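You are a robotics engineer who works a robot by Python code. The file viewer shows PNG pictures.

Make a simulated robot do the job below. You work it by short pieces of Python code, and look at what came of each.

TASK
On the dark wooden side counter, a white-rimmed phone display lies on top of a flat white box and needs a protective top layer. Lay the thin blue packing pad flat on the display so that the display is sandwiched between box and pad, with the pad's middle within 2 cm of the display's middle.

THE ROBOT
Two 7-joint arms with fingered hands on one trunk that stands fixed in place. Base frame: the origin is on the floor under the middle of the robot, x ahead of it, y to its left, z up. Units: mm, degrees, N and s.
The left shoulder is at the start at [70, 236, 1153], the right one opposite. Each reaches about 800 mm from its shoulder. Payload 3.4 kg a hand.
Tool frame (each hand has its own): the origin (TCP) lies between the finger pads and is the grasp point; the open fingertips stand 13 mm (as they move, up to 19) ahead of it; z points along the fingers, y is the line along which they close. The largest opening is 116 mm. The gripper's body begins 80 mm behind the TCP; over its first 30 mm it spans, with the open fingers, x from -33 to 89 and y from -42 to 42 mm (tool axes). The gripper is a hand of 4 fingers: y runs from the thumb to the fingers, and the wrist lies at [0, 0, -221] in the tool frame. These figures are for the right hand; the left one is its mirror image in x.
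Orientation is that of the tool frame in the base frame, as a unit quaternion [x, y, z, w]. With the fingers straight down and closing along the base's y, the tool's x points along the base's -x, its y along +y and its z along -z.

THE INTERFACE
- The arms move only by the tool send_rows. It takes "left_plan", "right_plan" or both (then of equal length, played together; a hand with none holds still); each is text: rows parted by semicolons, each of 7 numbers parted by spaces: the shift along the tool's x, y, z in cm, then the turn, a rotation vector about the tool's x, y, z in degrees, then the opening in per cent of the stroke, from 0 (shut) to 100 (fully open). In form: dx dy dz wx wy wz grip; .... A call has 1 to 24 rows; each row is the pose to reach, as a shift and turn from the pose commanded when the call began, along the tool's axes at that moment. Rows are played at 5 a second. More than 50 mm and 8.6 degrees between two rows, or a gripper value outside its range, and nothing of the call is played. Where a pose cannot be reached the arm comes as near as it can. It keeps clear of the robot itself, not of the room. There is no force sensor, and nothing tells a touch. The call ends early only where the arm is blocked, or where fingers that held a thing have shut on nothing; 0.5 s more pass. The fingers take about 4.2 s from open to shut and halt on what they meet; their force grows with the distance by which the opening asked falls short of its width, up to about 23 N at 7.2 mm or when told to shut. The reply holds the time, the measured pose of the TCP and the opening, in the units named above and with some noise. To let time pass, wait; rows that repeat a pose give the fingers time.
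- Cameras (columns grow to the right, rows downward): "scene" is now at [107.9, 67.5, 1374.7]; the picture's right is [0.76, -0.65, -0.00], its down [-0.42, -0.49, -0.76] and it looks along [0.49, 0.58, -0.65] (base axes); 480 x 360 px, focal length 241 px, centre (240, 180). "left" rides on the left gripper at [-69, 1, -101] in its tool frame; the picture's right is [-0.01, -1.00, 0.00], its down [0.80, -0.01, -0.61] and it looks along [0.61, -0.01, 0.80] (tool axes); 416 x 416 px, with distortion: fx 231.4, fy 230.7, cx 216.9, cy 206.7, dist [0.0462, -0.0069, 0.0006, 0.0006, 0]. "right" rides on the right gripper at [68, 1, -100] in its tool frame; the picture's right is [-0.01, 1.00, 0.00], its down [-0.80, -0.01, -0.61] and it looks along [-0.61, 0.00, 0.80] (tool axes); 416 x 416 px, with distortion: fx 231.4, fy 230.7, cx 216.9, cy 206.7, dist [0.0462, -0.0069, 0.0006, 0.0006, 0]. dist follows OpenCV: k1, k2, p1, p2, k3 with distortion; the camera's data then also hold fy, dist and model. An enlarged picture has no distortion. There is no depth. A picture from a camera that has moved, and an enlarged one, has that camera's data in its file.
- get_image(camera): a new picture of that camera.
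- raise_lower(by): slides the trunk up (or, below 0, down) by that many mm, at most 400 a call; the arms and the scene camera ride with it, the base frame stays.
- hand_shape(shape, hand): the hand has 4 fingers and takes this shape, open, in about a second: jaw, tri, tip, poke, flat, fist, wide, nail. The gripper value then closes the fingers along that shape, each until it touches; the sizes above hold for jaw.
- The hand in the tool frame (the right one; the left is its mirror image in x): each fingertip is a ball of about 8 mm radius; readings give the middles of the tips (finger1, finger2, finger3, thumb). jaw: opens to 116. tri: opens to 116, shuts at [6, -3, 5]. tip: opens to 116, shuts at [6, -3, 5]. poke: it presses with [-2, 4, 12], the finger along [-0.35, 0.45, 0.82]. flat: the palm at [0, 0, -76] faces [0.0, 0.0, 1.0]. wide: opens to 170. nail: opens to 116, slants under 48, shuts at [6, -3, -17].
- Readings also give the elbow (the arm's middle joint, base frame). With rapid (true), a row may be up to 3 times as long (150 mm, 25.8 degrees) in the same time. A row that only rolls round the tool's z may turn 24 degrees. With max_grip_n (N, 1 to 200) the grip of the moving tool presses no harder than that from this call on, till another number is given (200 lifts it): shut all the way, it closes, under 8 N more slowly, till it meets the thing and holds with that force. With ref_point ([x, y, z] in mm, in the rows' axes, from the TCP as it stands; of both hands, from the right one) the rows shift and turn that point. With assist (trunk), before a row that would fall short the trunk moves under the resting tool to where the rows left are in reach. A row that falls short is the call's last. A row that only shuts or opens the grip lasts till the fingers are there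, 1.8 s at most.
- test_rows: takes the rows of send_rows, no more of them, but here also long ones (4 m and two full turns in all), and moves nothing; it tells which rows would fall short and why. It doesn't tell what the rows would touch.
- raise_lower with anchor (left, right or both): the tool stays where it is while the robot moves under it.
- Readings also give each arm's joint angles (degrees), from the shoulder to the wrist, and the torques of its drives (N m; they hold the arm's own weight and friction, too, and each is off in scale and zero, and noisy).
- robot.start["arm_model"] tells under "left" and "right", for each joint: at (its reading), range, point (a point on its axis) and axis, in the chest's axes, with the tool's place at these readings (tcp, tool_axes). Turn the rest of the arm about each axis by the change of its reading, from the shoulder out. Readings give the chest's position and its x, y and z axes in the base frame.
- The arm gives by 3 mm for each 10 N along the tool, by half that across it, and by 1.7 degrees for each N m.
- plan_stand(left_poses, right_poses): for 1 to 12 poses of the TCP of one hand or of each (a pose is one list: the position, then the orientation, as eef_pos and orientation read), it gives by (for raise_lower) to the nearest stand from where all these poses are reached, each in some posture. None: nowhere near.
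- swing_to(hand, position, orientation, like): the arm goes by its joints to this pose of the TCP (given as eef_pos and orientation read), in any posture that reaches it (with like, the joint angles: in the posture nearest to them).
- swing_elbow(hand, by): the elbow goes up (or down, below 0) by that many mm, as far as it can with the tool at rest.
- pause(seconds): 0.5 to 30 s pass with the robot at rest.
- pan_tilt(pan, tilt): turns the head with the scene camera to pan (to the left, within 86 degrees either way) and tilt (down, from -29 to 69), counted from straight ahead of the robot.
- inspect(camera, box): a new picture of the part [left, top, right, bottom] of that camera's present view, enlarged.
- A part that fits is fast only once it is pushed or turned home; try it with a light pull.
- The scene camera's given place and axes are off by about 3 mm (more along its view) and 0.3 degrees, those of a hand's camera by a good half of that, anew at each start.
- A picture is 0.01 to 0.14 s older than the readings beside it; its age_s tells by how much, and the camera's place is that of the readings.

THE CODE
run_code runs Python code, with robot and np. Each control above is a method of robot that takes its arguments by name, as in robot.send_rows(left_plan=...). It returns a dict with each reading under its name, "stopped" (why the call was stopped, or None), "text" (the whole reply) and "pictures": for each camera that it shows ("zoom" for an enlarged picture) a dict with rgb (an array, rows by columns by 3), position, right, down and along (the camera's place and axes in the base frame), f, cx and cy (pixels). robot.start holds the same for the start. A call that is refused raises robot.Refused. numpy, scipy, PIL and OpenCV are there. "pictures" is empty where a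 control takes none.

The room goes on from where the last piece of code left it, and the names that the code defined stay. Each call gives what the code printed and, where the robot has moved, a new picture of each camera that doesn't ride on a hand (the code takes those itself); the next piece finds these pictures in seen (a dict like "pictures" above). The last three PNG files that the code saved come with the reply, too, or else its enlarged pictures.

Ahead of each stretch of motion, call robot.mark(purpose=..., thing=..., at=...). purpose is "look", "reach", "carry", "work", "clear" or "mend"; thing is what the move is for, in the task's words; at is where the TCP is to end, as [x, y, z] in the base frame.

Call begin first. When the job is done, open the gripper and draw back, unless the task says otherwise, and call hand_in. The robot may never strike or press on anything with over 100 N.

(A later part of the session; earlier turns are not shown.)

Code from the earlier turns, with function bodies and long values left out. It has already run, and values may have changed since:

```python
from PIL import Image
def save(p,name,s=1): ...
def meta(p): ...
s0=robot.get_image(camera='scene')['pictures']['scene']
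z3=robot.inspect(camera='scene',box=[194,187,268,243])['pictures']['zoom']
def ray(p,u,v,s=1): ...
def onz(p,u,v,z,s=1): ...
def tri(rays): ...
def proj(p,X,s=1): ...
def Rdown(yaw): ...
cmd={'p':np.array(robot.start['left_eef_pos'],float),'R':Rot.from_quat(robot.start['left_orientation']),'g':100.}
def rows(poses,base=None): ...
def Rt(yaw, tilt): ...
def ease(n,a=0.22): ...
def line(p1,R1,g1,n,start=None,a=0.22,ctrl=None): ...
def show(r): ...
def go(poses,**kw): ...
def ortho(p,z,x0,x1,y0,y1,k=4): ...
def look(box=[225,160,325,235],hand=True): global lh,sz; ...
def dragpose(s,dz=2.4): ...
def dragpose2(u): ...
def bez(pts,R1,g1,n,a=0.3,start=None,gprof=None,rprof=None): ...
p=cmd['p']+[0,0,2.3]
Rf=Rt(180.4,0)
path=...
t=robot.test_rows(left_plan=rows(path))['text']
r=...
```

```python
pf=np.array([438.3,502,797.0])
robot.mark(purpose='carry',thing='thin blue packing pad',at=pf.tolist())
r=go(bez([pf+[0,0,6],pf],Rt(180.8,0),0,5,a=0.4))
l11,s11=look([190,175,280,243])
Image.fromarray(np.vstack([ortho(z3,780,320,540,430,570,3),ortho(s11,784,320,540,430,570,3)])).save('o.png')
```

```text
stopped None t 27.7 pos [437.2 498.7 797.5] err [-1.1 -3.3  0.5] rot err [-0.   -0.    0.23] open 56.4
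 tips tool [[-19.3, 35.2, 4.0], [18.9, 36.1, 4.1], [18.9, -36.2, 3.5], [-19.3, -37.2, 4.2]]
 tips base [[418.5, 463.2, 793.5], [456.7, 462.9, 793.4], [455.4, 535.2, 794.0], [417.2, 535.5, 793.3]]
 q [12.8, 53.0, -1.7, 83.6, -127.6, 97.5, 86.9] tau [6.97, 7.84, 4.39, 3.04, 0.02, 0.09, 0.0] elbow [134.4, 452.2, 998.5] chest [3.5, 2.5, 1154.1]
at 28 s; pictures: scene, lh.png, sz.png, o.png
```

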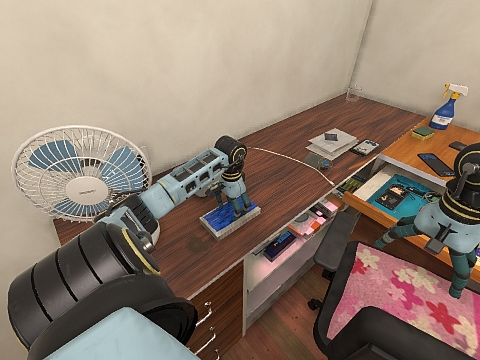

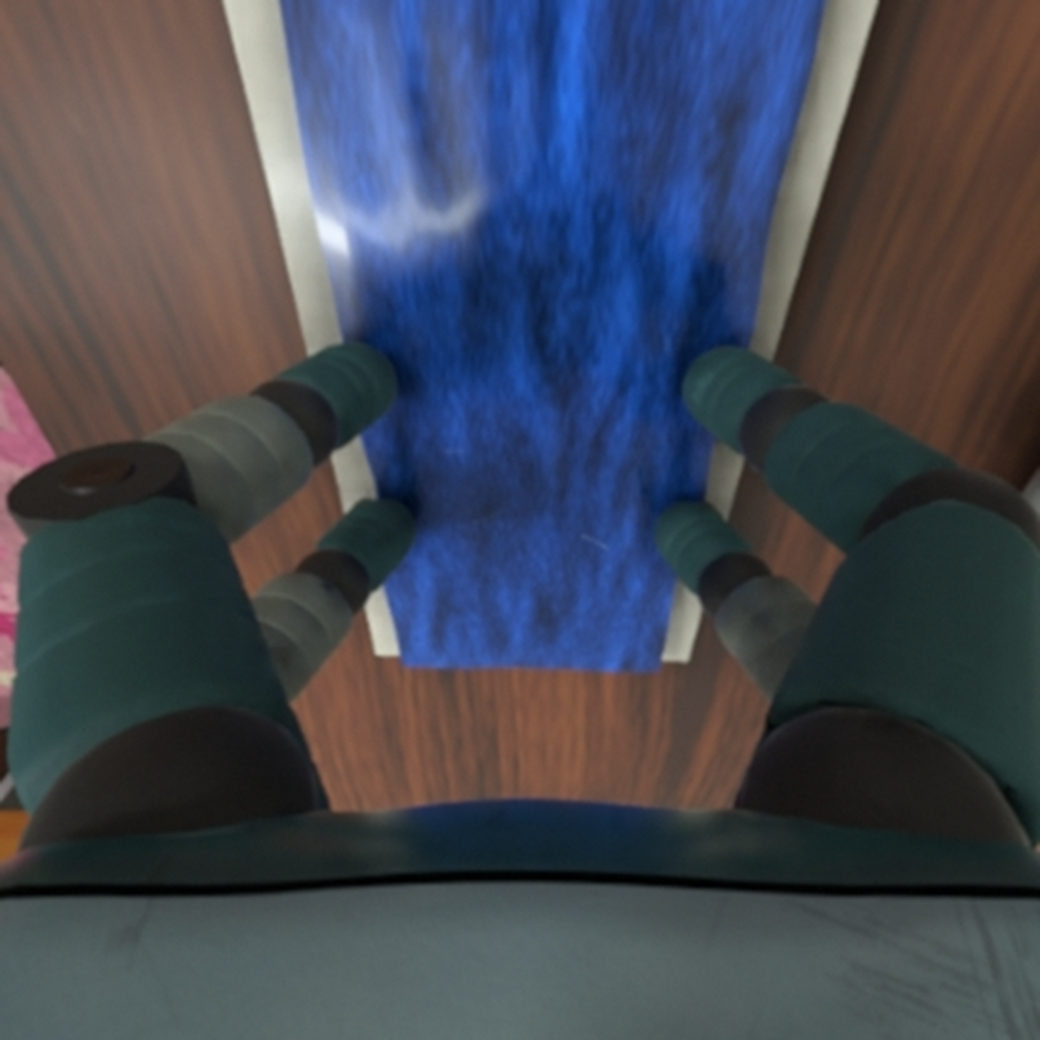

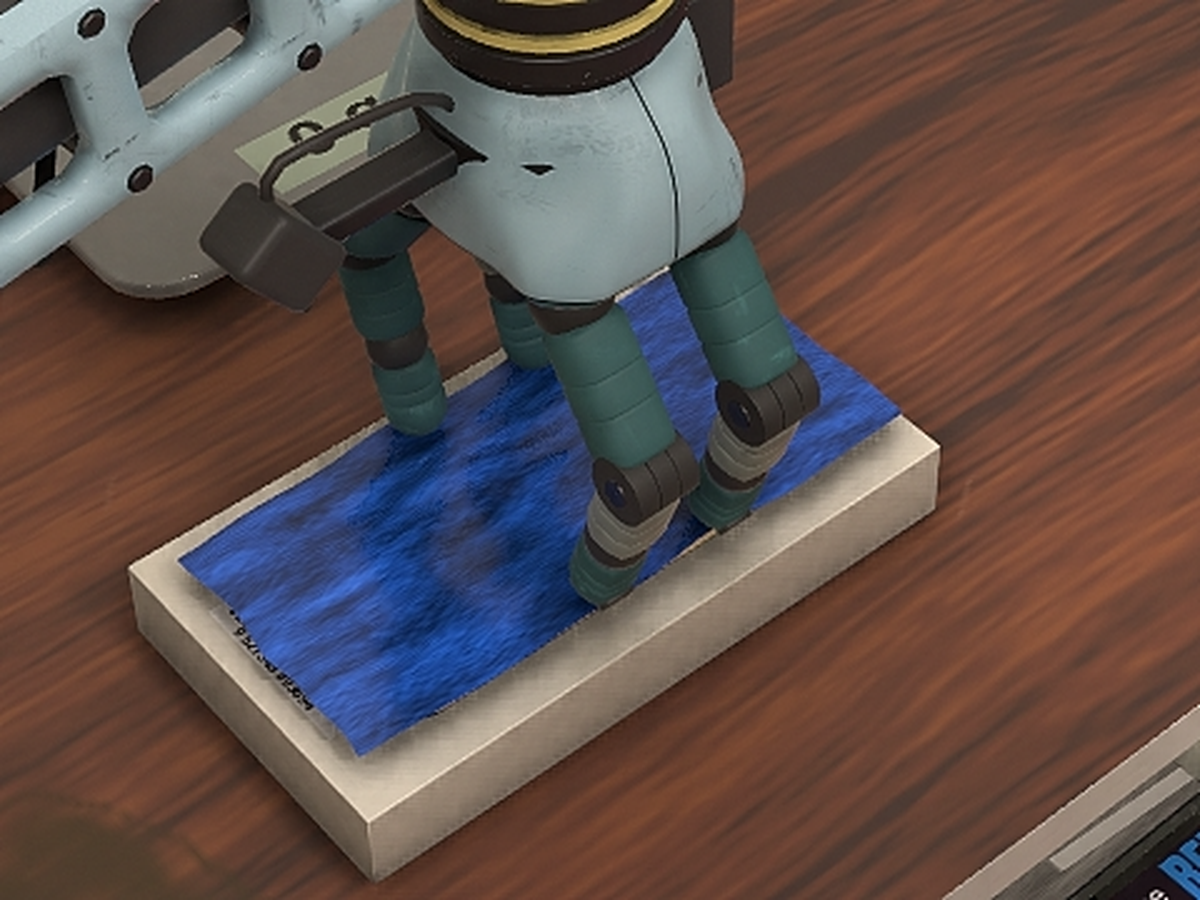

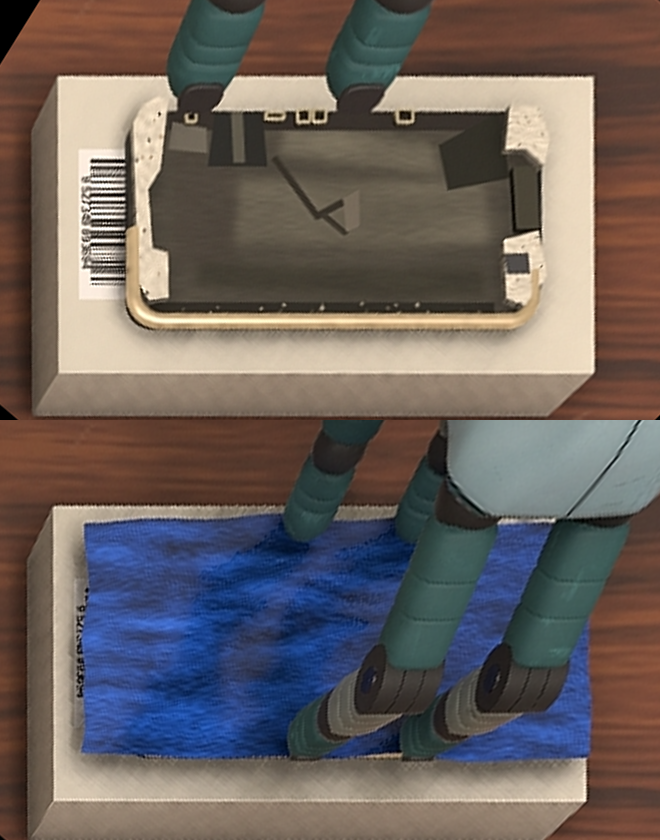

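```python
up=np.array([425,500,945.])
print(robot.test_rows(left_plan=rows([(up,cmd['R'],100)]))['text'])
robot.mark(purpose='clear',thing='thin blue packing pad',at=up.tolist())
r=go([(cmd['p'],cmd['R'],74)])
if r['left_opening']>78:
    r=go(bez([cmd['p']+[0,0,70],up],cmd['R'],100,8,a=0.4))
l12,s12=look([190,175,280,243])
Image.fromarray(np.vstack([ortho(z3,780,320,540,430,570,3),ortho(s12,784,320,540,430,570,3),ortho(l12,784,320,540,430,570,3)])).save('o.png')
```

```text
every row is in reach
left fingertips at the last pose, as now bent (base frame): [[406.0, 461.0, 941.0], [444.0, 462.0, 941.0], [443.0, 534.0, 941.0], [405.0, 534.0, 941.0]]
stopped None t 29.0 pos [437.7 500.4 797.4] err [-0.6 -1.6  0.4] rot err [-0.23  0.23  0.12] open 86.1
 tips tool [[-18.0, 50.7, 5.0], [19.4, 51.7, 5.4], [19.0, -51.0, 3.7], [-19.5, -50.7, 5.1]]
 tips base [[420.5, 449.4, 792.7], [457.9, 449.0, 792.1], [455.9, 551.7, 793.4], [417.4, 550.8, 792.2]]
 q [12.8, 53.0, -1.8, 83.6, -127.6, 97.5, 86.9] tau [8.65, 8.32, 4.59, 3.17, -0.02, 0.08, -0.06] elbow [135.4, 453.1, 996.6] chest [3.7, 2.6, 1154.0]
stopped None t 31.1 pos [424.8 497.8 944.3] err [-0.2 -2.2 -0.7] rot err [0.11 0.   0.23] open 115.7
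 tips tool [[-19.8, 67.2, 5.2], [18.6, 65.7, 5.5], [18.5, -66.5, 3.6], [-18.9, -66.2, 5.6]]
 tips base [[406.2, 430.3, 939.0], [444.6, 432.5, 938.7], [442.1, 564.6, 940.8], [404.7, 563.7, 938.8]]
 q [23.9, 75.7, -10.5, 93.6, -102.8, 104.3, 97.2] tau [8.41, 8.32, 5.63, 0.79, 0.03, 0.1, -0.05] elbow [123.0, 498.6, 1099.8] chest [3.6, 2.7, 1154.2]
at 31 s; pictures: scene, lh.png, sz.png, o.png
```

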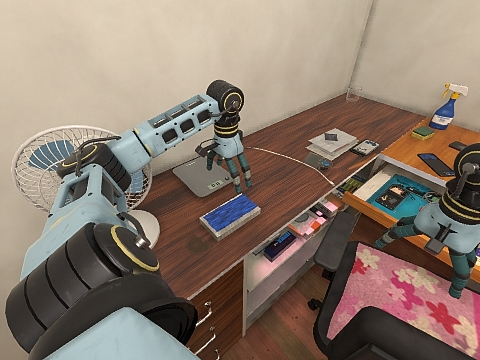

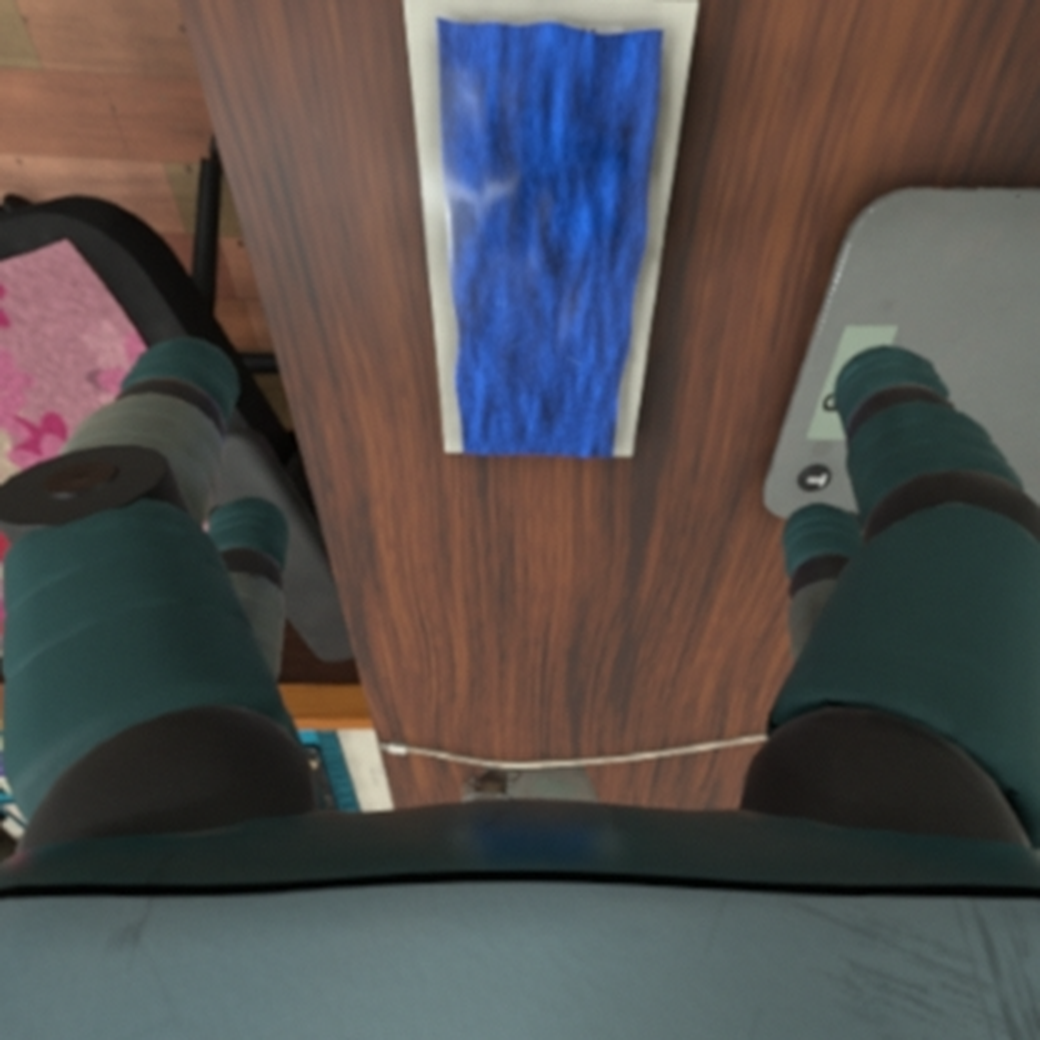

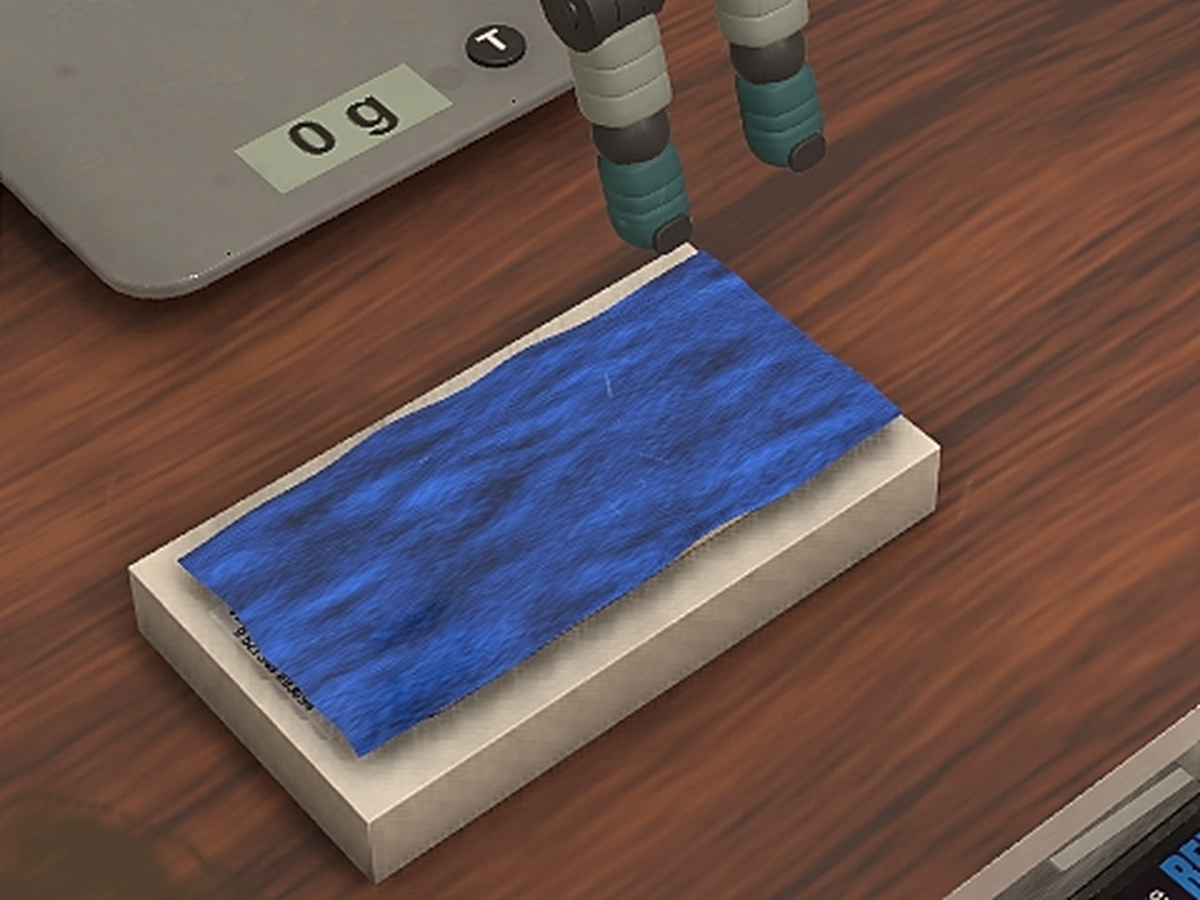

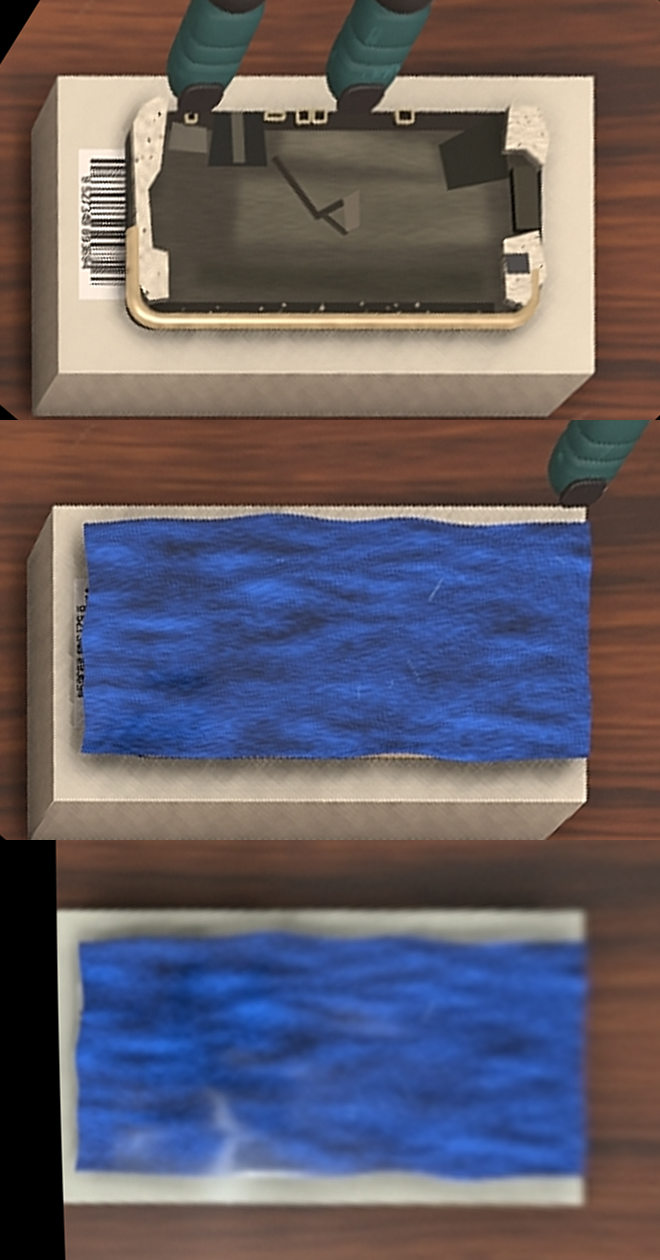

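```python
C=np.array([tri([ray(s12,*a,2.5),ray(l12,*b,2.5)])[0] for a,b in [((177,560),(663,30)),((359,757),(438,18)),((902,414),(464,454)),((701,250),(613,457))]])
print(C,C.mean(0),'offset from display middle',np.linalg.norm(C.mean(0)[:2]-[432,497.5]))
sE=robot.get_image(camera='scene')['pictures']['scene']
Image.fromarray(np.hstack([s0['rgb'],sE['rgb']]).astype(np.uint8)).resize((1680,630),Image.LANCZOS).save('cmp.png')
```

```text
[[346.85 535.39 785.08]
 [345.86 459.67 784.39]
 [515.96 458.15 782.81]
 [515.68 536.5  783.53]] [431.08 497.43 783.95] offset from display middle 0.9192836242248514
at 31 s; pictures: cmp.png
```

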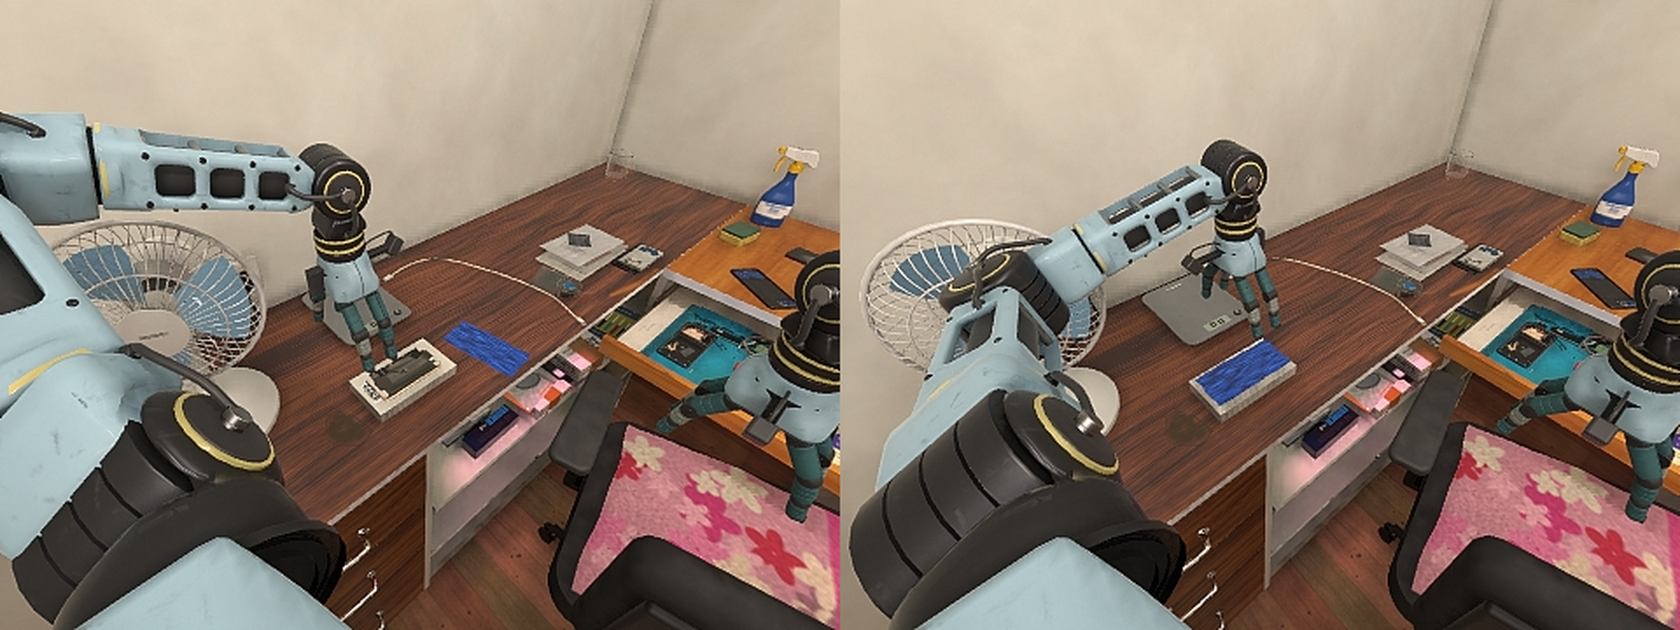

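Request:
hand_in()

```text
Handed in.
```

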